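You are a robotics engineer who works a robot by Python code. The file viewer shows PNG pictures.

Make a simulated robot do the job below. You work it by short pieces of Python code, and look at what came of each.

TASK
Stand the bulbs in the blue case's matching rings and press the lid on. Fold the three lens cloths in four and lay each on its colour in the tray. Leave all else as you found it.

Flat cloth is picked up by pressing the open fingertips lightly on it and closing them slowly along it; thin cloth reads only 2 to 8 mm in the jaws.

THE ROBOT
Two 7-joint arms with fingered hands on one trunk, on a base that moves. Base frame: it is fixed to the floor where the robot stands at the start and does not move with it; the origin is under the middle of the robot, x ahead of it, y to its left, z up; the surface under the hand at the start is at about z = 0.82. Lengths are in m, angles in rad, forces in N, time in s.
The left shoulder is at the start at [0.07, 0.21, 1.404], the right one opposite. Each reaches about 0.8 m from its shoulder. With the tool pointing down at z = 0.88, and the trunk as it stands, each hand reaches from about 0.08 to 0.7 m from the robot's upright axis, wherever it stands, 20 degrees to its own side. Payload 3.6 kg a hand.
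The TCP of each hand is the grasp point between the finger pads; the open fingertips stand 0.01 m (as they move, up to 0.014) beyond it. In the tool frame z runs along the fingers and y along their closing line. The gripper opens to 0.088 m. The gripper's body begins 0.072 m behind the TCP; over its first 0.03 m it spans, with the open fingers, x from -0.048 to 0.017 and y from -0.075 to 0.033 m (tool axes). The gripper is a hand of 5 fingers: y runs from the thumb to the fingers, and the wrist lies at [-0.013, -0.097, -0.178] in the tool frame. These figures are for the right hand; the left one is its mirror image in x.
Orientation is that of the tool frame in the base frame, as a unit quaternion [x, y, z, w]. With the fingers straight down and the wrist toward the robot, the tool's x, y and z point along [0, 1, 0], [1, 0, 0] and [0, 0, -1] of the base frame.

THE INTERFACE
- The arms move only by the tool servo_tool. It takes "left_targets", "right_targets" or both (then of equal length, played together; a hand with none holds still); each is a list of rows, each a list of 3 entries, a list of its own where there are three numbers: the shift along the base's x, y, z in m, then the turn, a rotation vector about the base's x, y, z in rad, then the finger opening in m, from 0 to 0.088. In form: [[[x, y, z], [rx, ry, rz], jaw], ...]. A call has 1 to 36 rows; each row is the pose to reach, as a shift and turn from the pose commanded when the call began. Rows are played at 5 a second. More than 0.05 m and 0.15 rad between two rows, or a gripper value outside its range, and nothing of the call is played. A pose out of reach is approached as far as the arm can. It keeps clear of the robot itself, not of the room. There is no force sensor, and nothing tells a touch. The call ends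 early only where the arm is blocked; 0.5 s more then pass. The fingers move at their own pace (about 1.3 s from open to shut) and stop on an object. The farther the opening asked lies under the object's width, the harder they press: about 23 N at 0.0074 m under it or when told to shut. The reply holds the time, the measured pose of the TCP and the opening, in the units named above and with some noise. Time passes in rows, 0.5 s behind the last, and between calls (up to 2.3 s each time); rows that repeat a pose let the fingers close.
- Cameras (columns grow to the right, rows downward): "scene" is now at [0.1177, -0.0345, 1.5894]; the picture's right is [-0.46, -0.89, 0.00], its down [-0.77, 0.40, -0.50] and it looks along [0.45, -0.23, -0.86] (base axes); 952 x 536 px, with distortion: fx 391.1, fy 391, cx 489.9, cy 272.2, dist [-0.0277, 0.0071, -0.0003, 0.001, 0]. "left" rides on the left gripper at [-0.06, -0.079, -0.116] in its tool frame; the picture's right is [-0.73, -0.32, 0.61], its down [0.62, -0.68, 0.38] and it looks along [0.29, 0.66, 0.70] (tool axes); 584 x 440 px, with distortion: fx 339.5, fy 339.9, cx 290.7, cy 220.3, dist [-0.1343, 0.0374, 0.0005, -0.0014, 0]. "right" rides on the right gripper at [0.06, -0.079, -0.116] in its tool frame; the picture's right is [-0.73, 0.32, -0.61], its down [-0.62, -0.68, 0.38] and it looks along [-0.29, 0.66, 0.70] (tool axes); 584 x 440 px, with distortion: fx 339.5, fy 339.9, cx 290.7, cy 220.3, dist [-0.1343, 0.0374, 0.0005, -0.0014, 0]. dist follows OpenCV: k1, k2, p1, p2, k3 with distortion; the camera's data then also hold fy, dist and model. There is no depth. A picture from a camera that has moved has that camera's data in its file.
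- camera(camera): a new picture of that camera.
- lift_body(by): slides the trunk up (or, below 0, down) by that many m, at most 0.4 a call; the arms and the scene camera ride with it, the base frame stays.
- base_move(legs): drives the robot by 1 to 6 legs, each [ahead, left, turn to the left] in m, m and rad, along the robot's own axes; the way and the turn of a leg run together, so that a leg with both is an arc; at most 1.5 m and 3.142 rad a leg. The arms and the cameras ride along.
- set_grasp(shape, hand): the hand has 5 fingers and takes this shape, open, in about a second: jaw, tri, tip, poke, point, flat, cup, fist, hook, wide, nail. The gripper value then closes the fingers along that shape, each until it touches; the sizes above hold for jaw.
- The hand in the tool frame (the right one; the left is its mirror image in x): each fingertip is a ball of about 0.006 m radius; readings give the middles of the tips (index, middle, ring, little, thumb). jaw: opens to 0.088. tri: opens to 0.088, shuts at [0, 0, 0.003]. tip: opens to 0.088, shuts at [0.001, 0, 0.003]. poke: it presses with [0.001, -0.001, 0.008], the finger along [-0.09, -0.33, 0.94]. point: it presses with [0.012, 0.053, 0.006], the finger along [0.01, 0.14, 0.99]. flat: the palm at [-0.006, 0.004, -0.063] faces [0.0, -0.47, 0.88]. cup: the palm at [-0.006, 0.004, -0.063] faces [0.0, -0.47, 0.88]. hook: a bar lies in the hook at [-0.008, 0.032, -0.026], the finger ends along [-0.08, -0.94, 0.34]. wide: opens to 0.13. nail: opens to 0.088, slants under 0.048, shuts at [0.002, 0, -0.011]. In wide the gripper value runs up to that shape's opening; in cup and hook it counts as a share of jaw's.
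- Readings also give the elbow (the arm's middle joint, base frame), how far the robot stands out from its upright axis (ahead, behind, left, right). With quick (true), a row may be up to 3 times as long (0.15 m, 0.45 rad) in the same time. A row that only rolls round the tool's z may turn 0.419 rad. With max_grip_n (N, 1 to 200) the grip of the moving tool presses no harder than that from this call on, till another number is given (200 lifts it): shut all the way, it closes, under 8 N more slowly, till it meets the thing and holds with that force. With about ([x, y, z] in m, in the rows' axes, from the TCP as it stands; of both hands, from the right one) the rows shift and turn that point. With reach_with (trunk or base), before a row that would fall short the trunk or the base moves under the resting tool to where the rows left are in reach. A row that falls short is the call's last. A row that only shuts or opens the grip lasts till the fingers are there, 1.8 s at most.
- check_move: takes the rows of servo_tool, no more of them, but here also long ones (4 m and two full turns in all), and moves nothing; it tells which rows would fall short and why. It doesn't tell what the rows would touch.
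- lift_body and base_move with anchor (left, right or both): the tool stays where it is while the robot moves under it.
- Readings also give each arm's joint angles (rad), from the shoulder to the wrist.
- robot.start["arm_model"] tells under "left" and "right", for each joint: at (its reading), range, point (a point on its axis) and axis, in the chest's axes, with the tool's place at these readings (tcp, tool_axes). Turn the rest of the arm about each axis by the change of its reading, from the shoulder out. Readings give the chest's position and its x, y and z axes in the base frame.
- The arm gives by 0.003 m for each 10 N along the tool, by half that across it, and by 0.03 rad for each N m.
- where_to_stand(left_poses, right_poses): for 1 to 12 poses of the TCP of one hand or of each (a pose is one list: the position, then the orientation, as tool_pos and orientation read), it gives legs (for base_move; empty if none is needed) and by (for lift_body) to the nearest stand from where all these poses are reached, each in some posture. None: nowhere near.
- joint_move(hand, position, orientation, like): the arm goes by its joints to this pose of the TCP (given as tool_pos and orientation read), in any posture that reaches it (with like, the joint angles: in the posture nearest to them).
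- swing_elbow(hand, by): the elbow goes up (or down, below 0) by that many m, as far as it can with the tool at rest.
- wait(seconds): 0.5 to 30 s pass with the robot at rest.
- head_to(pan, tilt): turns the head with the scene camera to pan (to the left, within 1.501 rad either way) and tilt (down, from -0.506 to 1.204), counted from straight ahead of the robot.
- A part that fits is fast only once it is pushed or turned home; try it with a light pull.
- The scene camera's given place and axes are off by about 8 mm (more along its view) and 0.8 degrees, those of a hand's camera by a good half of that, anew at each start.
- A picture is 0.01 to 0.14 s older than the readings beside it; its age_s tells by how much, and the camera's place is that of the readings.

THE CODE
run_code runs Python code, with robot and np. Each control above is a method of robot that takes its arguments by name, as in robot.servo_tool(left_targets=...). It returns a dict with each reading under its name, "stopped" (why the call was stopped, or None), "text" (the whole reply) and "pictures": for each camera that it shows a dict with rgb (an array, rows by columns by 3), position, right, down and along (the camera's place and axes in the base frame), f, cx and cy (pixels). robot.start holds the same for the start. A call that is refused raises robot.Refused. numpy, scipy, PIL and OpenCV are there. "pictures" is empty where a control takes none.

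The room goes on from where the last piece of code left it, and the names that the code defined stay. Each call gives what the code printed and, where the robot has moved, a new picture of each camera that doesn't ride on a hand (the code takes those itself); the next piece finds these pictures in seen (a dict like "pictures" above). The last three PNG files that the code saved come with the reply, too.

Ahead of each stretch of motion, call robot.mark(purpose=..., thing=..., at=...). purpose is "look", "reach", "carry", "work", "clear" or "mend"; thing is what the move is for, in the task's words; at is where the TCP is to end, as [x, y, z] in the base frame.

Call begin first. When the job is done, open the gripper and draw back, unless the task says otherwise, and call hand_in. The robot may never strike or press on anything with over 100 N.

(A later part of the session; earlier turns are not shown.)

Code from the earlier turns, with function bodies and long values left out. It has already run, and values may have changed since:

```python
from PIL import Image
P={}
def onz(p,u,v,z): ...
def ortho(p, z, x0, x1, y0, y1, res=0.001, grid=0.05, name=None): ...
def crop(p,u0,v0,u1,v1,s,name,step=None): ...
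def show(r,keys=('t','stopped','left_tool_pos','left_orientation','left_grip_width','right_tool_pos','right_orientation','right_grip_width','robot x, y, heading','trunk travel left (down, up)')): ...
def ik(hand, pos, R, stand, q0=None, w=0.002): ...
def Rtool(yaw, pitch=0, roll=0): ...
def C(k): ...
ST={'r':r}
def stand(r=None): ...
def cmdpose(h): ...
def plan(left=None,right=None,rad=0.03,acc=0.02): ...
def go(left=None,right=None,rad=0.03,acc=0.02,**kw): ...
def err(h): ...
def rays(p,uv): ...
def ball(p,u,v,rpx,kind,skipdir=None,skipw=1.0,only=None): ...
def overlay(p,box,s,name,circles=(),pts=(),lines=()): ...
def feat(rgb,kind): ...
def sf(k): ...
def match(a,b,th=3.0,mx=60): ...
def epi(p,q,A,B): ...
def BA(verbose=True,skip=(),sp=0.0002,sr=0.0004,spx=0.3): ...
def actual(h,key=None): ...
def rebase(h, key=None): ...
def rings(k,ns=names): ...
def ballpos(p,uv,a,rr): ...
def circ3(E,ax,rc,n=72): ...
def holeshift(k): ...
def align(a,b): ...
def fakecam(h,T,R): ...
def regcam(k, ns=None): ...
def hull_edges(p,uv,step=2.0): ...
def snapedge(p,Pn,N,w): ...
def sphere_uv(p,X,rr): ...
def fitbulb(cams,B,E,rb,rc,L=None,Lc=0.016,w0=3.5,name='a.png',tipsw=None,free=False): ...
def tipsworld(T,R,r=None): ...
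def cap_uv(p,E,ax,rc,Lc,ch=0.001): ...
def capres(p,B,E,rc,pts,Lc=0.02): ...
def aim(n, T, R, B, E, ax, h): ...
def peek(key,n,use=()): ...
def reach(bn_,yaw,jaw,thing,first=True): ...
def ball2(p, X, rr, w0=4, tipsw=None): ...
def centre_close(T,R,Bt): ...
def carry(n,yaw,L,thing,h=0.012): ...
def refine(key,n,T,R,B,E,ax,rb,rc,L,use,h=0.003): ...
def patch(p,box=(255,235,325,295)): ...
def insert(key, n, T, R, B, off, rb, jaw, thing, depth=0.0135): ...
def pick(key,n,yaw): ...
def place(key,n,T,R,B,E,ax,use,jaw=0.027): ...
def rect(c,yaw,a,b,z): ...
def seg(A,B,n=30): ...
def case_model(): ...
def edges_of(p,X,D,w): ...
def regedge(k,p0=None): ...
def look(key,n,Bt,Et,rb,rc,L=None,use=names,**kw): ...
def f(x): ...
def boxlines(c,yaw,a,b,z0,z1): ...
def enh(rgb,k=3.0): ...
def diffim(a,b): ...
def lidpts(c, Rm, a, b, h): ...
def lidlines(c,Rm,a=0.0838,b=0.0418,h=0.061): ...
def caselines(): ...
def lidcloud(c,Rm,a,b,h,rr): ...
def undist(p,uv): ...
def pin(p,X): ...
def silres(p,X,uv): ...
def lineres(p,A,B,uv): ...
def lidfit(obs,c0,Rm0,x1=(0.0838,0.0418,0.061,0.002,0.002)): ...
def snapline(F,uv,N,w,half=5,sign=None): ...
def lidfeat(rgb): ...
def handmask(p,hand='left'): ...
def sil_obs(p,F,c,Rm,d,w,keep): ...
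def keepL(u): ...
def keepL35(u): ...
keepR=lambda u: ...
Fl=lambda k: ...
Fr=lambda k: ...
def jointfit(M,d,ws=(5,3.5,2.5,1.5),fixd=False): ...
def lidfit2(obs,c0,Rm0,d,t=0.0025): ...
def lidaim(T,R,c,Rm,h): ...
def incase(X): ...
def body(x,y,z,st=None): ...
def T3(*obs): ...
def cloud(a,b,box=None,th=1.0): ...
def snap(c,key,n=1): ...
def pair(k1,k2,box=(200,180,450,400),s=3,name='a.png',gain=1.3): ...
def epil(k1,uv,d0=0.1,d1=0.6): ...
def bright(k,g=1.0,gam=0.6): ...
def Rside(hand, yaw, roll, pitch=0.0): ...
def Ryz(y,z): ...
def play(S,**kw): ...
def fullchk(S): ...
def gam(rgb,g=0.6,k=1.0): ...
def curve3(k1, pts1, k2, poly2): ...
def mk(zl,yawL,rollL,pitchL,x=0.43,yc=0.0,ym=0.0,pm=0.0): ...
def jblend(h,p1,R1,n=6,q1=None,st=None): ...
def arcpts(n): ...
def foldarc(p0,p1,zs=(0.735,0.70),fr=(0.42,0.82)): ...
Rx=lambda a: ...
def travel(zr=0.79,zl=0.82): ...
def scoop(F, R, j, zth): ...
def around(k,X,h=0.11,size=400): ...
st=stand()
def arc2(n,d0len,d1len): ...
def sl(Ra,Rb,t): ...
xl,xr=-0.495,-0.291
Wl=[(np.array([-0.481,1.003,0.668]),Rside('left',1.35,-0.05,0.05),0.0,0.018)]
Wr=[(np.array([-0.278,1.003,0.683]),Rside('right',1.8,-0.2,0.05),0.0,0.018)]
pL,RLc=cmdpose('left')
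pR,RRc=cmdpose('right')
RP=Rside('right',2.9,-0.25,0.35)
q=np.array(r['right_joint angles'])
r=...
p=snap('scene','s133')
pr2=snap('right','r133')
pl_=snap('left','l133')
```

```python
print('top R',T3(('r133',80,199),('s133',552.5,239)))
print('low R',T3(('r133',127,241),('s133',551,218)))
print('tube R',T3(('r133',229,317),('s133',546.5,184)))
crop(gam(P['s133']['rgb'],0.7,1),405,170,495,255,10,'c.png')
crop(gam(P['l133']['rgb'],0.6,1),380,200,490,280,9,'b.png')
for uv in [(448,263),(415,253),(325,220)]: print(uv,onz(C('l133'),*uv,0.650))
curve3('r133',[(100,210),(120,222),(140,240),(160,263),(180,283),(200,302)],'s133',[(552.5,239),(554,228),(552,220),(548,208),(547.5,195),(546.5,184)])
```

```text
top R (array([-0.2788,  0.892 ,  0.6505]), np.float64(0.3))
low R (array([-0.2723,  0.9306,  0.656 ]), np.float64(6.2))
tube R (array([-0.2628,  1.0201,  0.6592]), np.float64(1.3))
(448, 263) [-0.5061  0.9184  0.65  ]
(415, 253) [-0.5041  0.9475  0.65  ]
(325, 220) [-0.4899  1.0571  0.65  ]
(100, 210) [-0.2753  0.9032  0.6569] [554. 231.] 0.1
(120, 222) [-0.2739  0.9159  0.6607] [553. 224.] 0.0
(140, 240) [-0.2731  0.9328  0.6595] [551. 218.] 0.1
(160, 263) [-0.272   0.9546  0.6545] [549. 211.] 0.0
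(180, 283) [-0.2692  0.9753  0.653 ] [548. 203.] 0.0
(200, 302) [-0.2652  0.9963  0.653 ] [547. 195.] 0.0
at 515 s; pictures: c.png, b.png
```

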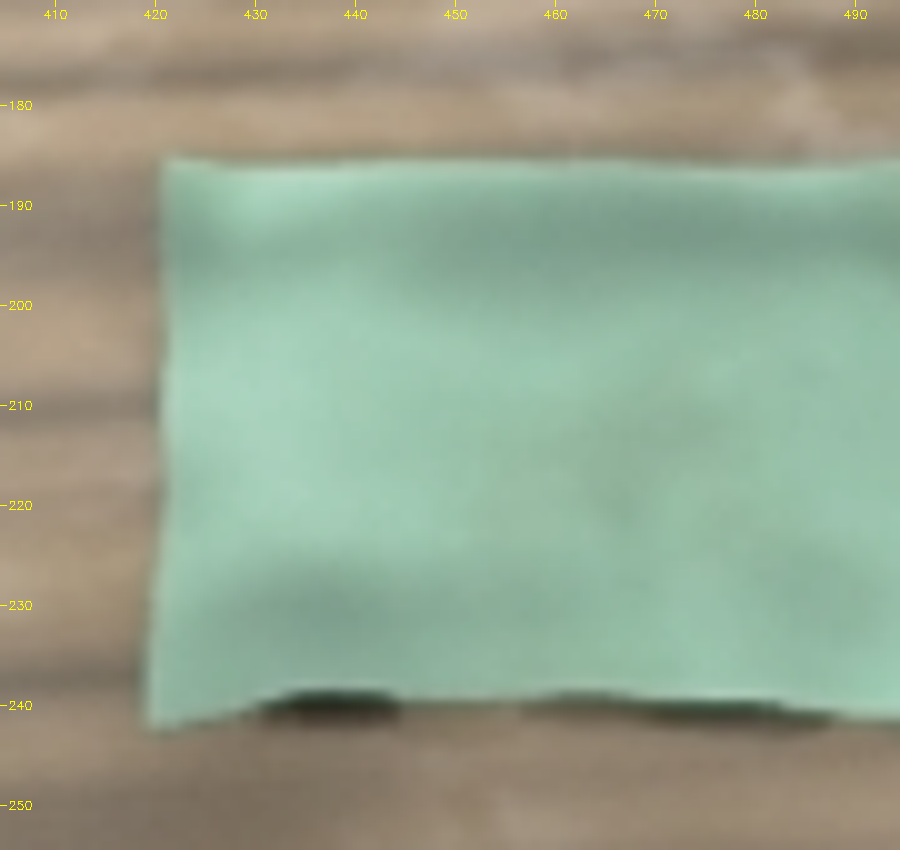

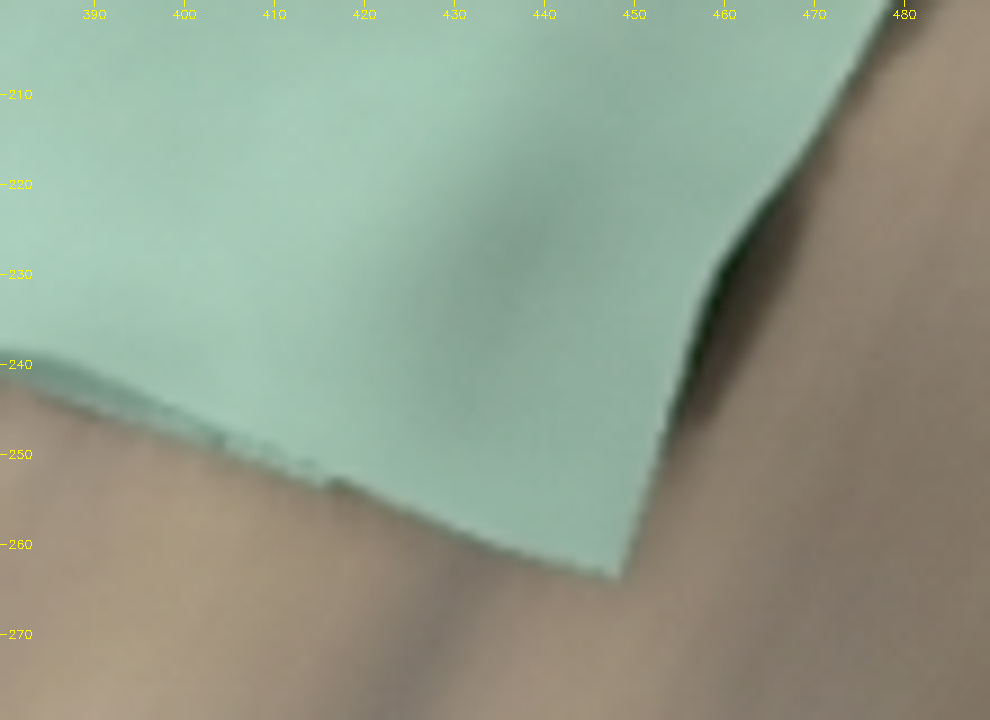

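```python
tipI=np.array([-0.0073,0.05,0.002]);tipT=np.array([0,-0.05,0.001])
from scipy.optimize import brentq
yw,rl=0.03,-0.45
f=lambda pt:(Rside('left',yw,rl,pt)@(tipI-tipT))[2]
pt=brentq(f,-0.3,0.3);RS=Rside('left',yw,rl,pt);print(pt,RS@tipI,RS@tipT)
c=np.array([-0.425,0.988,0.6522]);tS=c-RS@(tipI+tipT)/2;print(tS)
q=np.array(ST['r']['left_joint angles'])
for d in (0,0.04): print(ik('left',tS+[0,d,0],RS,st,q))
robot.mark(purpose='mend',thing='green lens cloth',at=(tS+[0,0.036,0]).tolist())
r=go(left=[(tS+[-0.01,-0.008,0.05],RS,0.088,0.04),(tS+[0,0,0.008],RS,0.088,0.015)],rad=0.02);show(r)
print(r['left_fingertips'])
a,Ra=actual('left','l134');print(a-cmdpose('left')[0],[np.round(a+Ra@np.array(t),4) for t in r['left_fingertips']])
pr2=snap('right','r134')
Image.fromarray(np.hstack([gam(P['l134']['rgb'],0.8,1),gam(pr2['rgb'],0.8,1)])).save('b.png')
```

```text
0.04526823459985166 [ 0.0502 -0.0052 -0.0029] [-0.0499 -0.0001 -0.0029]
[-0.4251  0.9906  0.6551]
(array([ 1.1437,  0.3095, -1.2961,  1.1439,  1.4104, -0.7529, -1.0173]), np.float64(3.884135862528561e-06), array([-0.7193,  0.7035,  0.8422]))
(array([ 1.1769,  0.1644, -1.2274,  0.8178,  1.5443, -0.7924, -1.2787]), np.float64(9.59573324339038e-06), array([-0.6756,  0.7131,  0.8508]))
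{'t': 518.2, 'stopped': None, 'left_tool_pos': [-0.4236, 0.9906, 0.6618], 'left_orientation': [0.683, 0.695, 0.173, -0.146], 'left_grip_width': 0.0865, 'right_tool_pos': [-0.2142, 0.9545, 0.7547], 'right_orientation': [-0.619, 0.756, 0.213, -0.01], 'right_grip_width': 0.0383, 'robot x, y, heading': [-0.4478, 0.3502, 1.552], 'trunk travel left (down, up)': [-0.502, 0.438]}
[[-0.0086, 0.0503, 0.0021], [0.0074, 0.049, 0.0043], [0.0204, -0.0066, -0.0473], [0.0307, -0.0074, -0.0513], [0.0006, -0.0497, 0.0009]]
[ 0.0021 -0.0002  0.0012] [array([-0.3725,  0.9841,  0.6607]), array([-0.3741,  0.9994,  0.6656]), array([-0.4316,  0.988 ,  0.7154]), array([-0.4328,  0.9955,  0.7235]), array([-0.4726,  0.9909,  0.6618])]
at 518 s; pictures: scene, b.png
```

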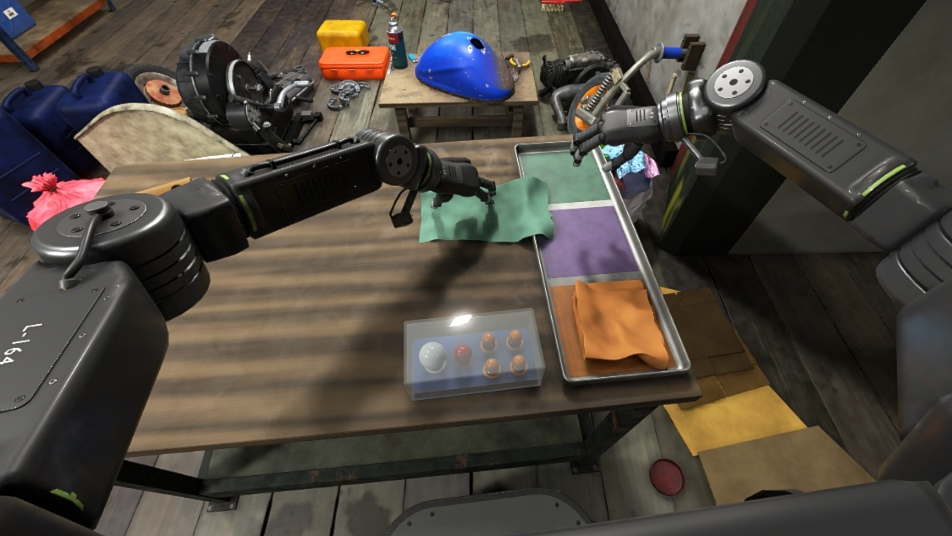

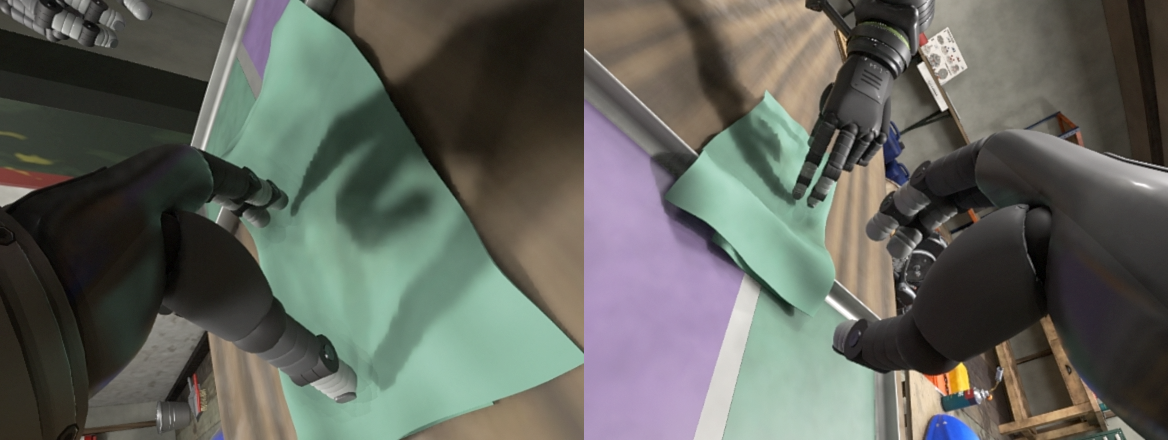

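```python
p0=cmdpose('left')[0];z=p0[2]-0.0092
S={'left':[(np.r_[p0[:2],z+0.003],RS,0.088),(np.r_[p0[:2],z],RS,0.088)]+[(np.r_[p0[0],p0[1]+d,z],RS,0.088) for d in (0.004,0.011,0.018,0.022)]}
r=play(S);show(r)
a,Ra=actual('left','l135');print(a-cmdpose('left')[0],[np.round(a+Ra@np.array(r['left_fingertips'][i]),4) for i in (0,4)])
pr2=snap('right','r135');p=snap('scene','s135')
Image.fromarray(np.hstack([gam(P['l135']['rgb'],0.8,1),gam(pr2['rgb'],0.8,1)])).save('b.png')
ortho(p,0.66,-0.55,-0.15,0.8,1.1,0.0004,0.05,'a.png')
```

```text
{'t': 519.9, 'stopped': None, 'left_tool_pos': [-0.4241, 1.0129, 0.6543], 'left_orientation': [0.682, 0.696, 0.171, -0.145], 'left_grip_width': 0.0857, 'right_tool_pos': [-0.2142, 0.9544, 0.7547], 'right_orientation': [-0.618, 0.757, 0.214, -0.01], 'right_grip_width': 0.0383, 'robot x, y, heading': [-0.4478, 0.3502, 1.552], 'trunk travel left (down, up)': [-0.502, 0.438]}
[ 0.0014 -0.0008  0.0012] [array([-0.3746,  1.0072,  0.652 ]), array([-0.4743,  1.0113,  0.6528])]
at 520 s; pictures: scene, b.png, a.png
```

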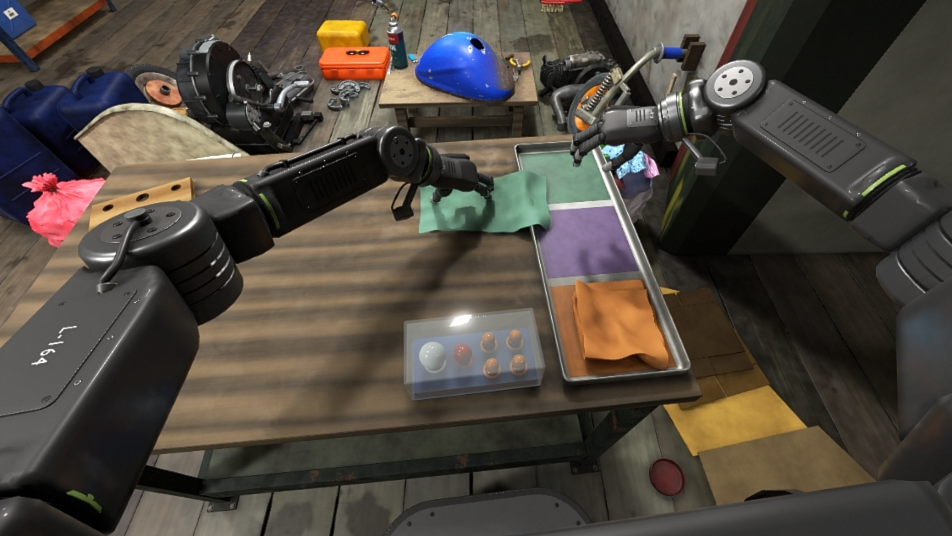

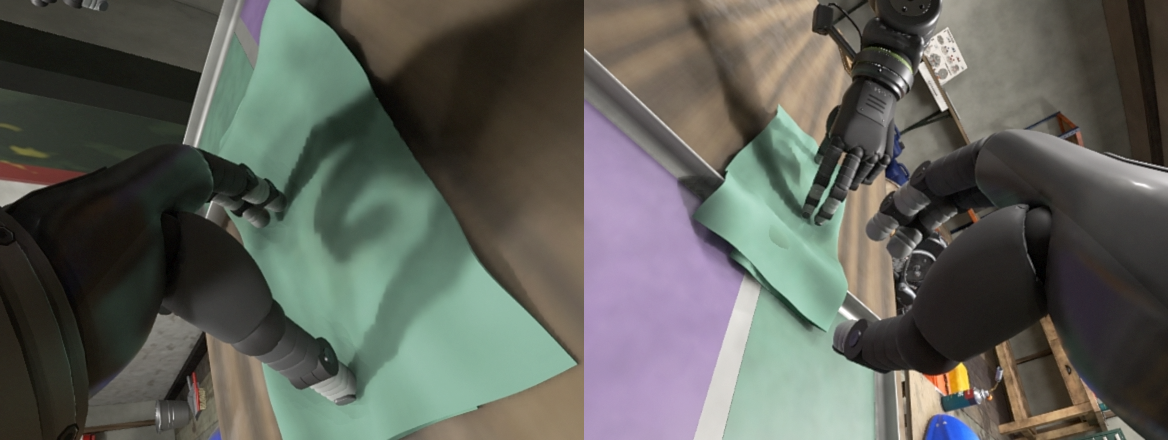

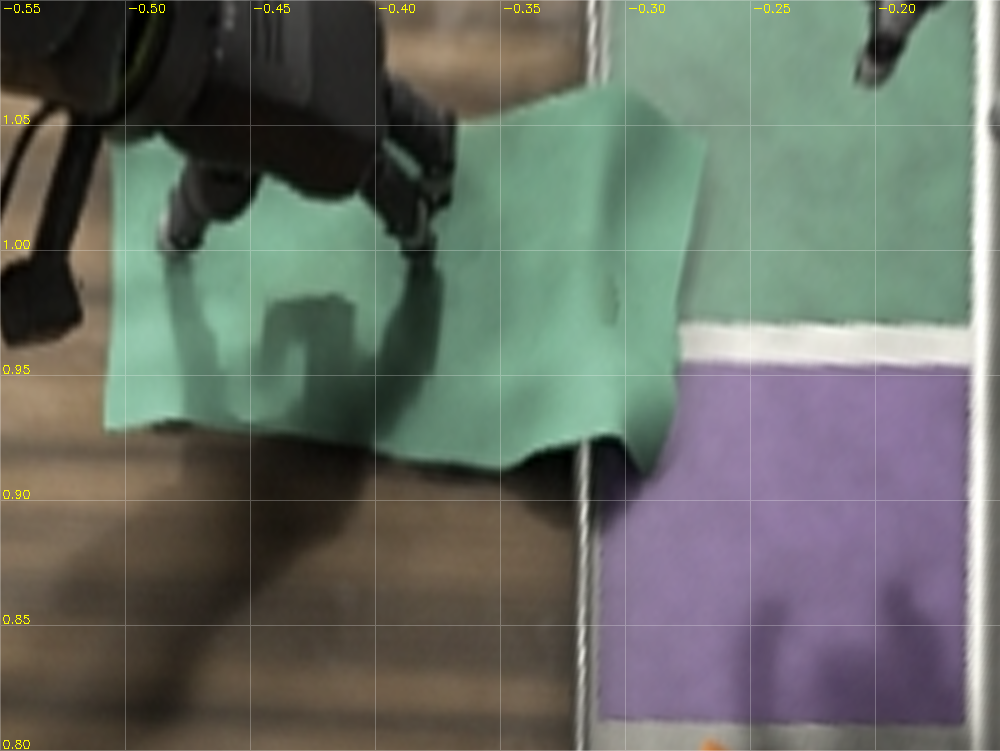

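```python
p0=cmdpose('left')[0]
S={'left':[(p0+[-d,0,0],RS,0.088) for d in (0.004,0.010,0.014)]}
r=play(S)
p0=cmdpose('left')[0]
RLa=Rside('left',1.5,0.15,0.45);RRa=Rside('right',1.65,0.15,0.45)
robot.mark(purpose='mend',thing='green lens cloth',at=[-0.49,0.935,0.665])
S=plan(left=[(p0+[0,-0.003,0.035],RS,0.07,0.02),(np.array([-0.515,0.905,0.715]),RLa,0.03,0.04)],right=[(np.array([-0.235,0.95,0.755]),sl(cmdpose('right')[1],RRa,0.15),0.036,0.02),(np.array([-0.33,0.90,0.725]),RRa,0.03,0.04)])
qs={h:np.array(ST['r'][h+'_joint angles']) for h in S}
for i in range(len(S['left'])):
    out=[]
    for h in S:
        qs[h],e,el=ik(h,S[h][i][0],S[h][i][1],stand(),qs[h]);out+=[np.round(S[h][i][0],3),round(e,4),np.round(qs[h],1),np.round(el,2)]
    cl=S['left'][i][0]+S['left'][i][1]@[-0.06,-0.079,-0.116];cr=S['right'][i][0]+S['right'][i][1]@[0.06,-0.079,-0.116]
    if i%2==0: print(*out,round(np.linalg.norm(S['left'][i][0]-S['right'][i][0]),3),round(np.linalg.norm(cl-cr),3))
r=play(S);show(r)
p=snap('scene','s136');pr2=snap('right','r136');pl_=snap('left','l136')
Image.fromarray(np.hstack([gam(pl_['rgb'],0.8,1),gam(pr2['rgb'],0.8,1)])).save('b.png')
ortho(p,0.655,-0.55,-0.15,0.8,1.1,0.0004,0.05,'a.png')
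```

```text
[-0.439  1.012  0.661] 0.0 [ 1.1  0.3 -1.3  1.   1.5 -0.8 -1.2] [-0.71  0.71  0.85] [-0.219  0.954  0.755] 0.0 [ 1.1  0.9 -1.   1.3  2.1 -1.  -1.3] [-0.01  0.61  0.87] 0.247 0.404
[-0.44  1.01  0.68] 0.0 [ 1.2  0.3 -1.3  1.1  1.5 -0.8 -1.1] [-0.72  0.71  0.86] [-0.23   0.951  0.755] 0.0 [ 1.   0.9 -0.9  1.4  1.9 -0.9 -1.2] [-0.01  0.6   0.86] 0.23 0.381
[-0.444  1.002  0.69 ] 0.0 [ 1.2  0.4 -1.3  1.2  1.4 -0.7 -0.9] [-0.74  0.7   0.86] [-0.241  0.947  0.753] 0.0 [ 0.9  0.9 -0.8  1.5  1.8 -0.8 -1. ] [-0.01  0.59  0.85] 0.22 0.357
[-0.455  0.988  0.694] 0.0 [ 1.1  0.5 -1.2  1.4  1.2 -0.7 -0.5] [-0.77  0.69  0.85] [-0.255  0.94   0.749] 0.0 [ 0.8  0.9 -0.8  1.7  1.6 -0.7 -0.6] [-0.    0.57  0.84] 0.213 0.321
[-0.466  0.973  0.698] 0.0 [ 1.   0.5 -1.2  1.6  0.9 -0.7 -0.1] [-0.79  0.67  0.83] [-0.268  0.932  0.744] 0.0 [ 0.8  1.  -0.9  1.8  1.3 -0.6 -0.2] [0.   0.57 0.85] 0.207 0.284
[-0.477  0.958  0.702] 0.0 [ 1.   0.6 -1.2  1.7  0.6 -0.7  0.4] [-0.8   0.66  0.83] [-0.282  0.925  0.74 ] 0.0 [ 0.8  1.  -1.   1.9  0.9 -0.6  0.3] [0.   0.57 0.84] 0.201 0.244
[-0.488  0.943  0.706] 0.0 [ 1.   0.6 -1.2  1.8  0.3 -0.8  0.8] [-0.82  0.65  0.82] [-0.296  0.918  0.736] 0.0 [ 0.8  0.9 -1.   2.   0.5 -0.7  0.7] [-0.    0.57  0.84] 0.196 0.202
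[-0.498  0.928  0.709] 0.0 [ 0.9  0.7 -1.2  1.9  0.2 -1.   1.1] [-0.82  0.64  0.82] [-0.309  0.911  0.732] 0.0 [ 0.8  0.9 -1.1  2.   0.3 -0.8  1.1] [-0.01  0.58  0.84] 0.191 0.163
[-0.509  0.913  0.713] 0.0 [ 0.8  0.7 -1.2  2.   0.1 -1.1  1.2] [-0.82  0.63  0.8 ] [-0.323  0.904  0.727] 0.0 [ 0.9  0.9 -1.2  2.1  0.1 -1.   1.3] [-0.02  0.59  0.83] 0.187 0.125
[-0.515  0.905  0.715] 0.0 [ 0.3  0.2 -0.5  2.  -0.1 -1.2  0.7] [-0.71  0.54  0.69] [-0.33   0.9    0.725] 0.0 [ 0.9  0.8 -1.2  2.1  0.1 -1.1  1.4] [-0.03  0.6   0.83] 0.185 0.106
{'t': 527.3, 'stopped': None, 'left_tool_pos': [-0.5147, 0.9039, 0.7159], 'left_orientation': [0.014, 0.972, 0.22, 0.077], 'left_grip_width': 0.0312, 'right_tool_pos': [-0.3294, 0.8999, 0.7263], 'right_orientation': [-0.02, 0.972, 0.22, -0.083], 'right_grip_width': 0.0311, 'robot x, y, heading': [-0.4478, 0.3502, 1.552], 'trunk travel left (down, up)': [-0.502, 0.438]}
at 527 s; pictures: scene, b.png, a.png
```

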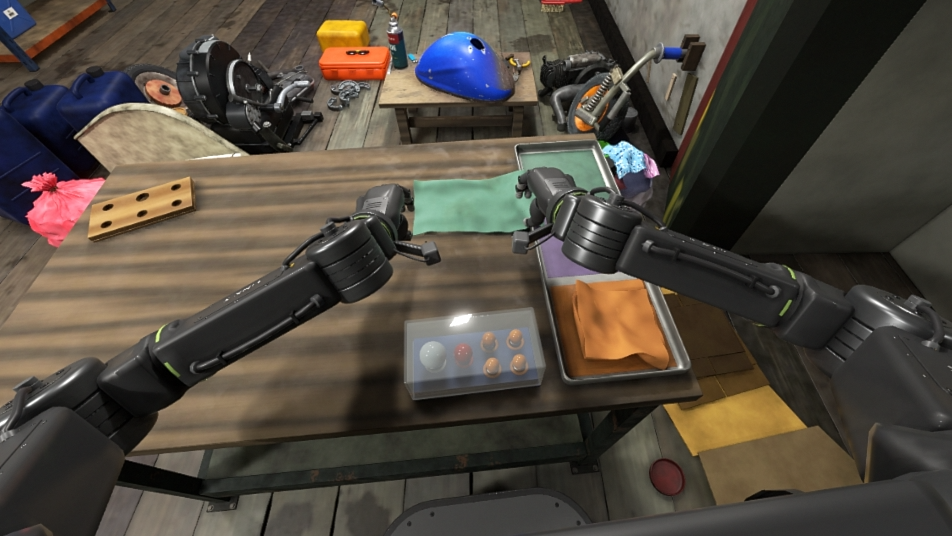

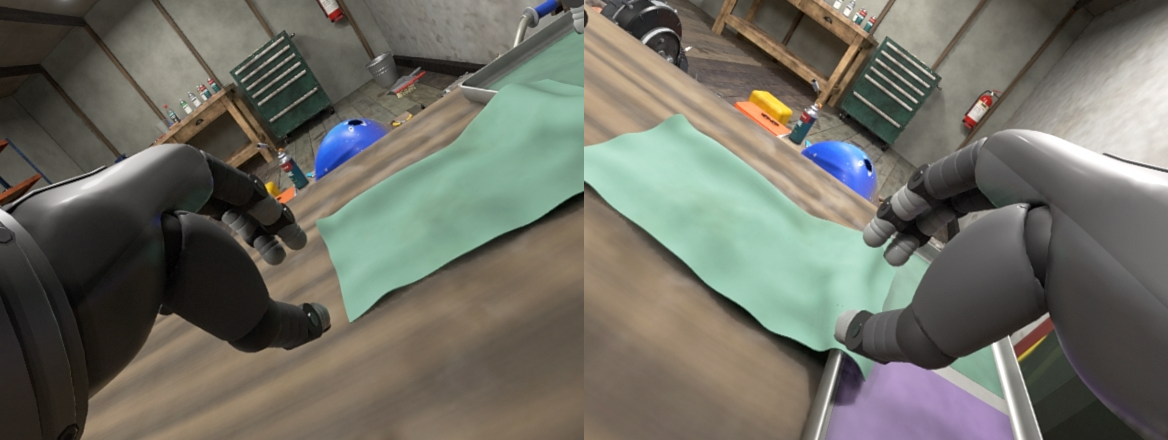

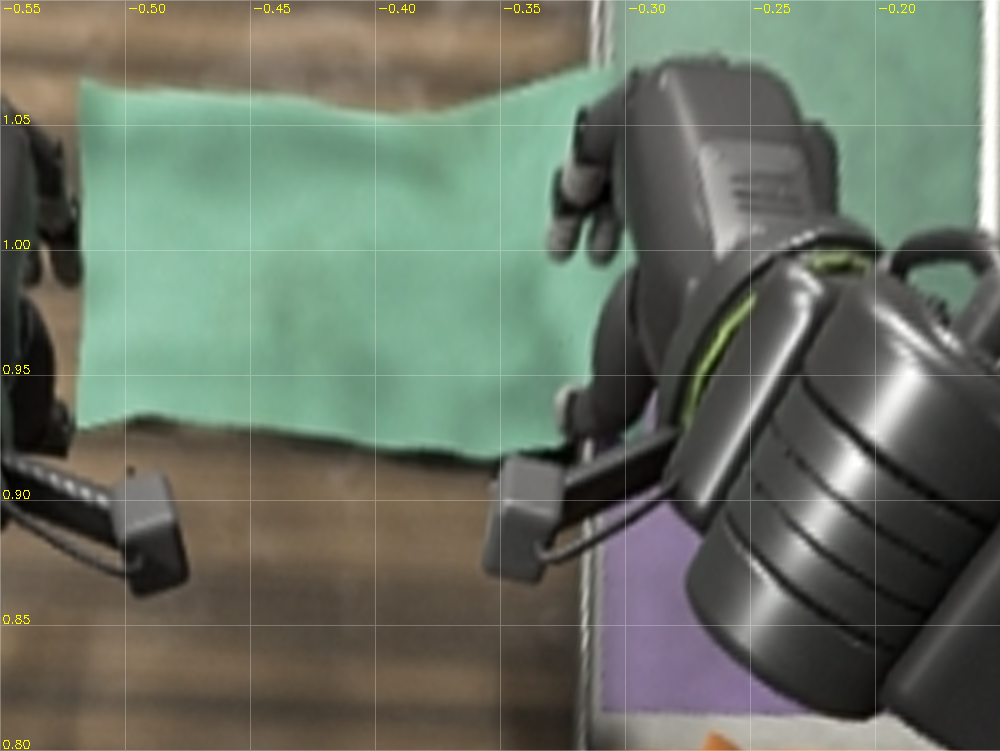

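```python
crop(gam(P['l136']['rgb'],0.7,1),310,200,470,340,6,'a.png')
crop(gam(P['r136']['rgb'],0.7,1),150,280,310,410,6,'b.png')
crop(gam(P['s136']['rgb'],0.7,1),405,205,545,255,7,'c.png')
print(ST['r']['left_joint angles'],ST['r']['left_elbow'])
```

```text
[0.771, 0.634, -1.103, 2.046, 0.007, -1.241, 1.302] [-0.8135, 0.6146, 0.787]
at 527 s; pictures: a.png, b.png, c.png
```

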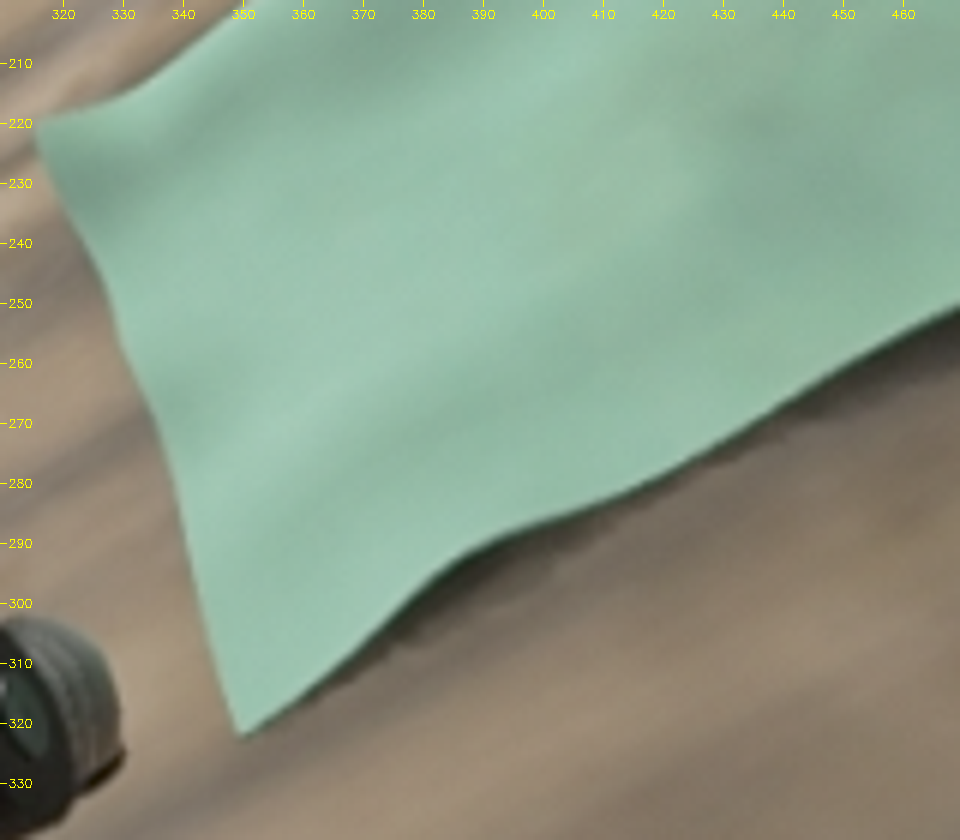

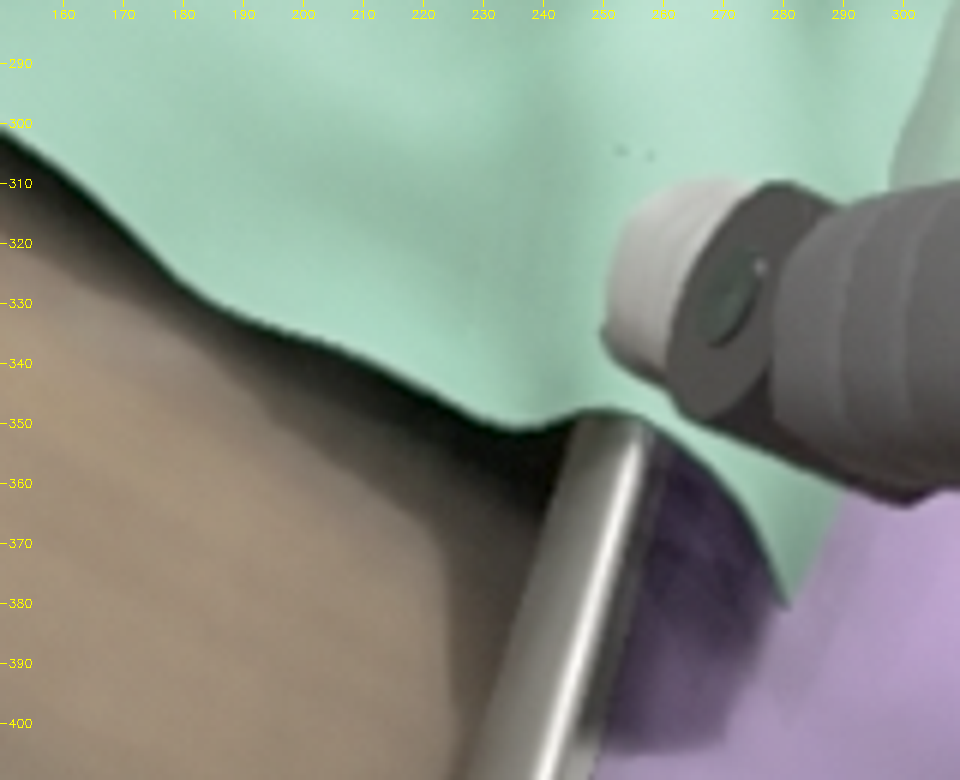

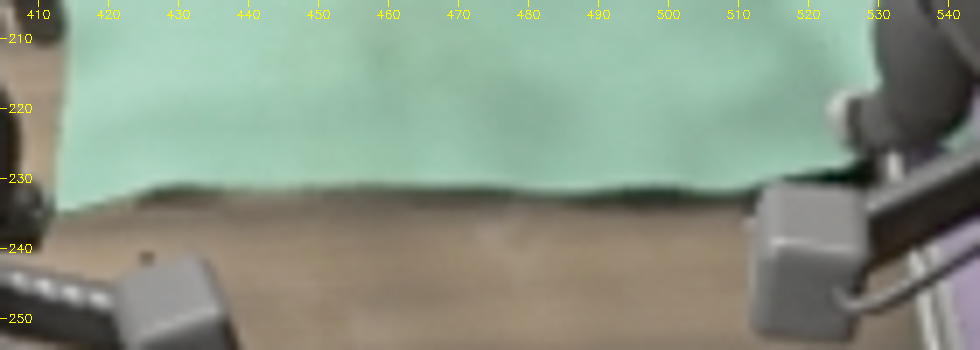

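```python
poly=[(412.5,235),(420,233.5),(427,231),(432,230.7),(445,231.5),(460,230.7),(475,231.2),(487,232),(498,231),(509,232),(518,229.8),(527,227.5)]
curve3('l136',[(349,322),(365,311),(385,293),(400,286),(420,278)],'s136',poly)
curve3('r136',[(180,327),(200,335),(220,344),(235,351)],'s136',poly)
for uv in [(248,348),(240,400)]: print(onz(C('r136'),*uv,0.666))
print(onz(C('r136'),281,381,0.651))
print(T3(('r136',281,381),('r135',110,216)))
```

```text
(349, 322) [-0.5121  0.9221  0.6612] [413. 235.] 0.1
(365, 311) [-0.5013  0.9249  0.6596] [420. 234.] 0.0
(385, 293) [-0.486   0.9276  0.6611] [429. 231.] 0.0
(400, 286) [-0.4767  0.9285  0.6588] [435. 231.] 0.1
(420, 278) [-0.4645  0.9277  0.6568] [442. 231.] 0.0
(180, 327) [-0.3531  0.9431  0.6223] [504. 232.] 0.0
(200, 335) [-0.3469  0.9022  0.6685] [512. 231.] 0.0
(220, 344) [-0.3334  0.9118  0.6601] [519. 229.] 0.1
(235, 351) [-0.3206  0.9228  0.6497] [525. 228.] 0.0
[-0.3194  0.9136  0.666 ]
[-0.3166  0.8817  0.666 ]
[-0.2878  0.9186  0.651 ]
(array([-0.286 ,  0.9176,  0.6476]), np.float64(5.6))
at 527 s; pictures: none, as the robot has not moved
```

```python
for z in (0.655,0.66,0.665): print(z,onz(C('r136'),212,340,z),onz(C('s136'),515,231,z))
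for uv,z in [((349,322),0.648),((385,293),0.653),((420,278),0.651),((450,261),0.651)]: print(onz(C('l136'),*uv,z))
print(onz(C('l135'),478,407,0.649),onz(C('l135'),577,364,0.648))
RLp=Rtool(0.1,0.022,0.0)
q=np.array(ST['r']['left_joint angles'])
for rl in (0,-0.2): print(ik('left',[-0.478,0.944,0.654],Rside('left',0.05,rl,0.03),stand(),q),ik('left',[-0.478,1.01,0.73],Rside('left',0.3,rl,0.03),stand(),q))
```

```text
0.655 [-0.3372  0.9162  0.655 ] [-0.3401  0.9136  0.655 ]
0.66 [-0.3383  0.9114  0.66  ] [-0.341   0.9093  0.66  ]
0.665 [-0.3395  0.9066  0.665 ] [-0.342  0.905  0.665]
[-0.5159  0.9365  0.648 ]
[-0.4868  0.9367  0.653 ]
[-0.4642  0.934   0.651 ]
[-0.444   0.9327  0.651 ]
[-0.5034  0.9656  0.649 ] [-0.5057  0.9388  0.648 ]
(array([ 1.2535,  0.3732, -1.4478,  1.0263,  1.898 , -1.0209, -1.0559]), np.float64(1.513670543435544e-05), array([-0.7374,  0.7093,  0.8783])) (array([ 1.4029,  0.2558, -1.4174,  0.7771,  1.8834, -1.0582, -0.8829]), np.float64(2.218237444591064e-05), array([-0.702 ,  0.7266,  0.921 ]))
(array([ 1.1894,  0.4713, -1.3913,  1.2652,  1.6474, -0.871 , -0.957 ]), np.float64(6.305793866105257e-06), array([-0.7665,  0.6951,  0.8656])) (array([ 1.3733,  0.3687, -1.4151,  1.0686,  1.6333, -0.8997, -0.7291]), np.float64(7.512087789933418e-06), array([-0.7361,  0.7184,  0.9136]))
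at 527 s; pictures: none, as the robot has not moved
```

```python
RLp=Rside('left',0.05,-0.05,0.022);RRp=Rside('right',1.6,0.03,0.45)
tL=np.array([-0.478,0.9475,0.6515]);tR=np.array([-0.339,0.926,0.6655])
print(tR+RRp@[0,-0.0215,0.002],tR+RRp@[0.007,0.021,0.003])
robot.mark(purpose='mend',thing='green lens cloth',at=tL.tolist())
S=plan(left=[(tL+[-0.004,-0.004,0.04],RLp,0.046,0.03),(tL+[0,0,0.011],RLp,0.046,0.012)],right=[(tR+[0,-0.032,0.022],RRp,0.03,0.03),(tR+[0,-0.024,0.004],RRp,0.03,0.012)],rad=0.012)
r=play(S);show(r)
for h in('left','right'):
    a,Ra=actual(h,h[0]+'137');print(h,a-cmdpose(h)[0],[np.round(a+Ra@np.array(r[h+'_fingertips'][i]),4) for i in (0,1,4)])
Image.fromarray(np.hstack([gam(P['l137']['rgb'],0.8,1),gam(P['r137']['rgb'],0.8,1)])).save('b.png')
```

```text
[-0.3388  0.9075  0.6544] [-0.3464  0.946   0.6721]
{'t': 532.3, 'stopped': None, 'left_tool_pos': [-0.478, 0.9469, 0.6631], 'left_orientation': [0.689, 0.724, 0.024, -0.009], 'left_grip_width': 0.045, 'right_tool_pos': [-0.3391, 0.9005, 0.6702], 'right_orientation': [-0.011, 0.974, 0.224, -0.018], 'right_grip_width': 0.0311, 'robot x, y, heading': [-0.4478, 0.3502, 1.552], 'trunk travel left (down, up)': [-0.502, 0.438]}
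left [ 0.0005  0.0007 -0.0001] [array([-0.4493,  0.9431,  0.659 ]), array([-0.4485,  0.957 ,  0.6604]), array([-0.5071,  0.9473,  0.6588])]
right [ 0.0011 -0.0007  0.0009] [array([-0.3454,  0.9226,  0.676 ]), array([-0.3318,  0.9216,  0.6756]), array([-0.3374,  0.8823,  0.658 ])]
at 532 s; pictures: scene, b.png
```

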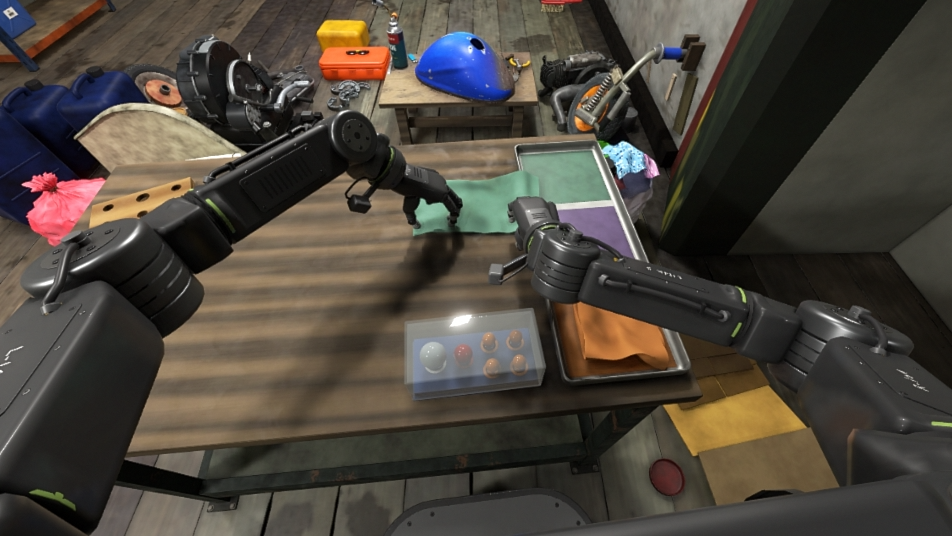

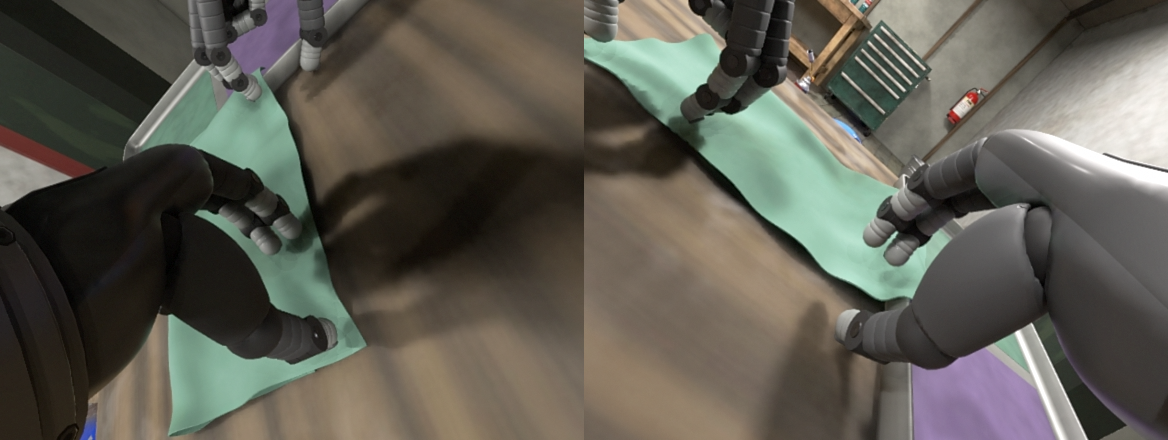

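```python
print(r['right_elbow'],r['left_elbow'])
pL=cmdpose('left')[0]+[0,-0.002,-0.0102];pR=cmdpose('right')[0]+[-0.001,0.026,-0.0045]
p0R=cmdpose('right')[0]
Ls=[(pL+[0,0,0.004],RLp,0.046),(pL,RLp,0.046)]+[(pL,RLp,j) for j in (0.041,0.035,0.029,0.023,0.017,0.011,0.005,0.0,0.0)]
Rs=[(p0R+[-0.001,0.006,-0.004],RRp,0.03),(p0R+[-0.001,0.014,-0.0045],RRp,0.03),(p0R+[-0.001,0.021,-0.0045],RRp,0.03),(pR,RRp,0.03)]+[(pR,RRp,j) for j in (0.025,0.019,0.013,0.007,0.0,0.0,0.0)]
r=play({'left':Ls,'right':Rs},max_grip_n=14);show(r)
p=snap('scene','s138');pr2=snap('right','r138');pl_=snap('left','l138')
Image.fromarray(np.hstack([gam(pl_['rgb'],0.8,1),gam(pr2['rgb'],0.8,1)])).save('b.png')
```

```text
[-0.06, 0.5942, 0.7831] [-0.7413, 0.7073, 0.8733]
{'t': 537.3, 'stopped': None, 'left_tool_pos': [-0.4757, 0.945, 0.6531], 'left_orientation': [0.689, 0.724, 0.025, -0.009], 'left_grip_width': 0.0032, 'right_tool_pos': [-0.3393, 0.927, 0.6665], 'right_orientation': [-0.01, 0.974, 0.224, -0.017], 'right_grip_width': 0.0, 'robot x, y, heading': [-0.4478, 0.3502, 1.552], 'trunk travel left (down, up)': [-0.502, 0.438]}
at 538 s; pictures: scene, b.png
```

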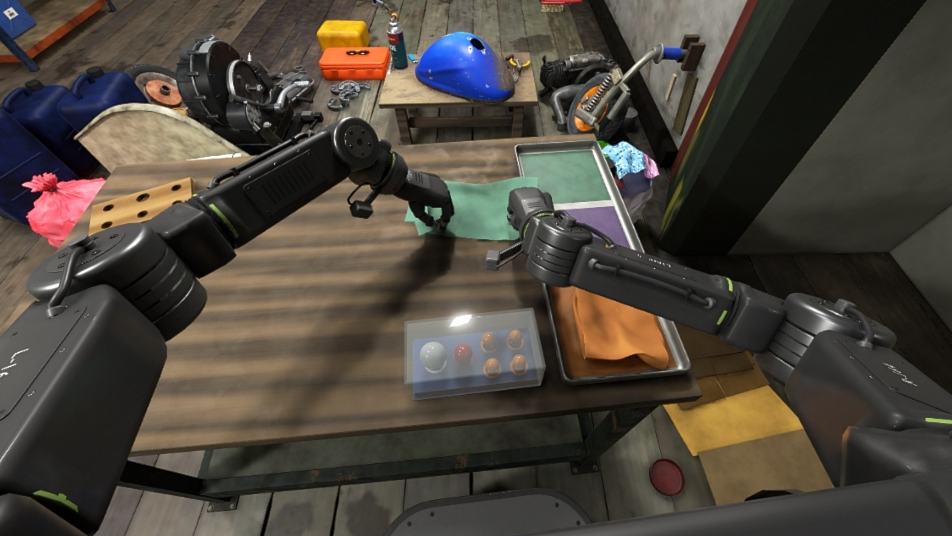

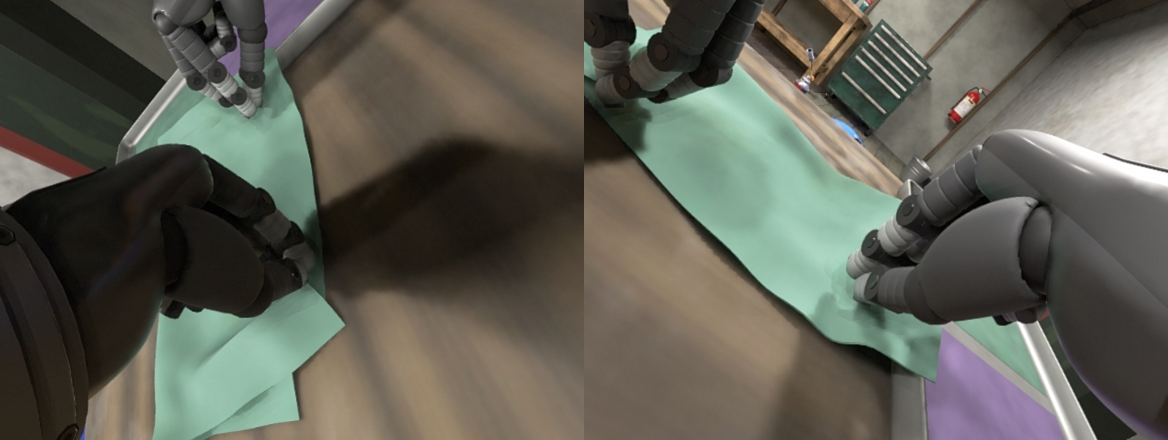

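```python
ortho(P['s138'],0.652,-0.56,-0.2,0.82,1.1,0.0004,0.05,'a.png')
crop(gam(P['r138']['rgb'],0.7,1),180,250,380,410,5,'b.png')
for uv,z in [((300,420),0.648),((293,374),0.648),((345,324),0.65),((155,438),0.655)]: print(onz(C('l138'),*uv,z))
for uv,z in [((180,285),0.651),((215,318),0.652),((245,342),0.655),((275,345),0.666),((352,381),0.66)]: print(onz(C('r138'),*uv,z))
```

```text
[-0.5321  0.9695  0.648 ]
[-0.5134  0.9664  0.648 ]
[-0.5075  0.9327  0.65  ]
[-0.5092  1.0677  0.655 ]
[-0.3762  0.9016  0.651 ]
[-0.3603  0.8969  0.652 ]
[-0.3483  0.8921  0.655 ]
[-0.3437  0.8865  0.666 ]
[-0.2991  0.9009  0.66  ]
at 538 s; pictures: a.png, b.png
```

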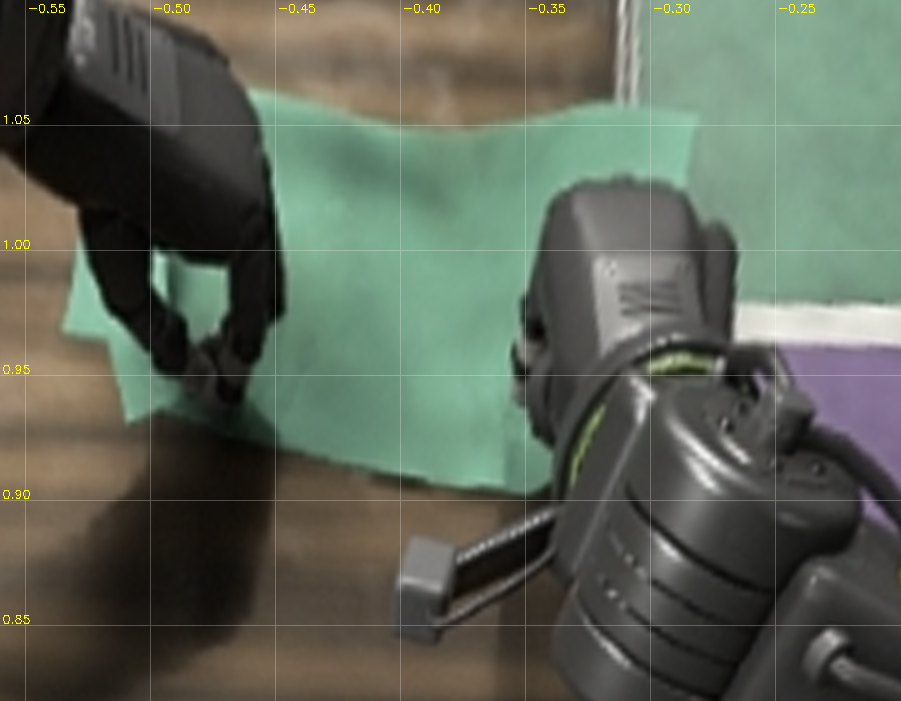

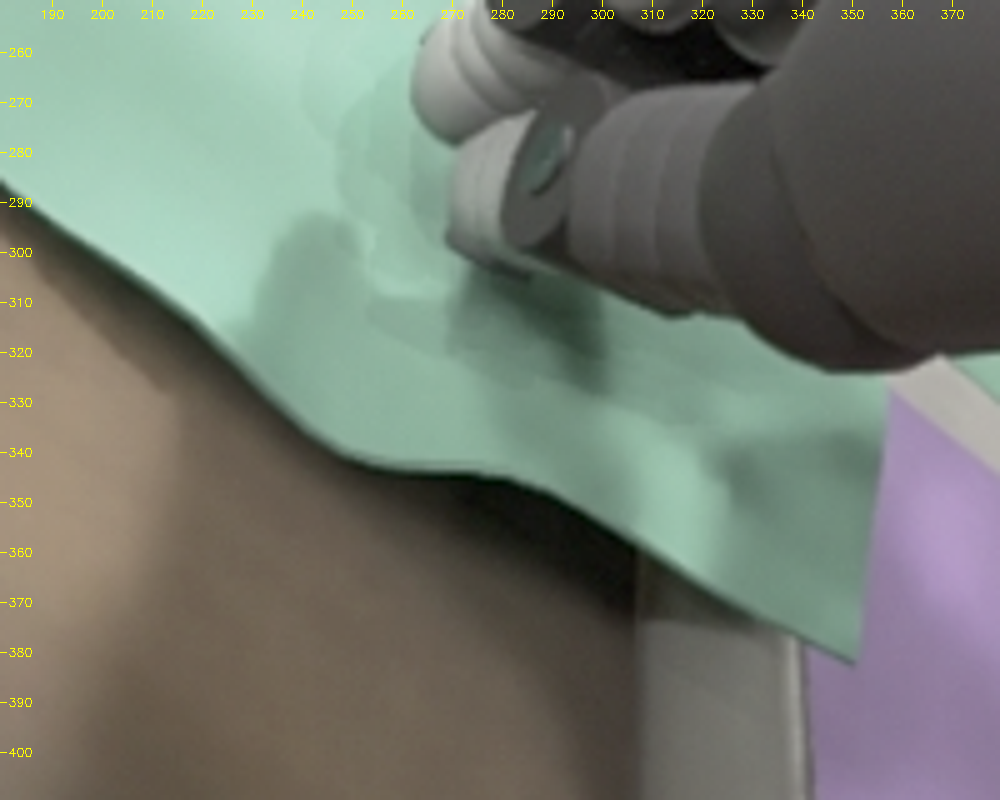

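```python
p0=cmdpose('right')[0];zR=p0[2]
robot.mark(purpose='mend',thing='green lens cloth',at=[-0.338,0.912,zR])
x=-0.3375
r=go(right=[(p0+[0,-0.008,0.014],RRp,0.012,0.015),(np.array([x,0.885,zR+0.014]),RRp,0.03,0.02),(np.array([x,0.878,zR]),RRp,0.03,0.012),(np.array([x,0.909,zR]),RRp,0.03,0.01)],rad=0.006);show(r)
pr1=snap('right','r139');pl1=snap('left','l139')
Image.fromarray(np.hstack([gam(pl1['rgb'],0.8,1),gam(pr1['rgb'],0.8,1)])).save('b.png')
```

```text
{'t': 540.3, 'stopped': None, 'left_tool_pos': [-0.4756, 0.9451, 0.653], 'left_orientation': [0.689, 0.724, 0.025, -0.009], 'left_grip_width': 0.0017, 'right_tool_pos': [-0.3378, 0.9082, 0.667], 'right_orientation': [-0.01, 0.974, 0.224, -0.017], 'right_grip_width': 0.0296, 'robot x, y, heading': [-0.4478, 0.3502, 1.552], 'trunk travel left (down, up)': [-0.502, 0.438]}
at 540 s; pictures: scene, b.png
```

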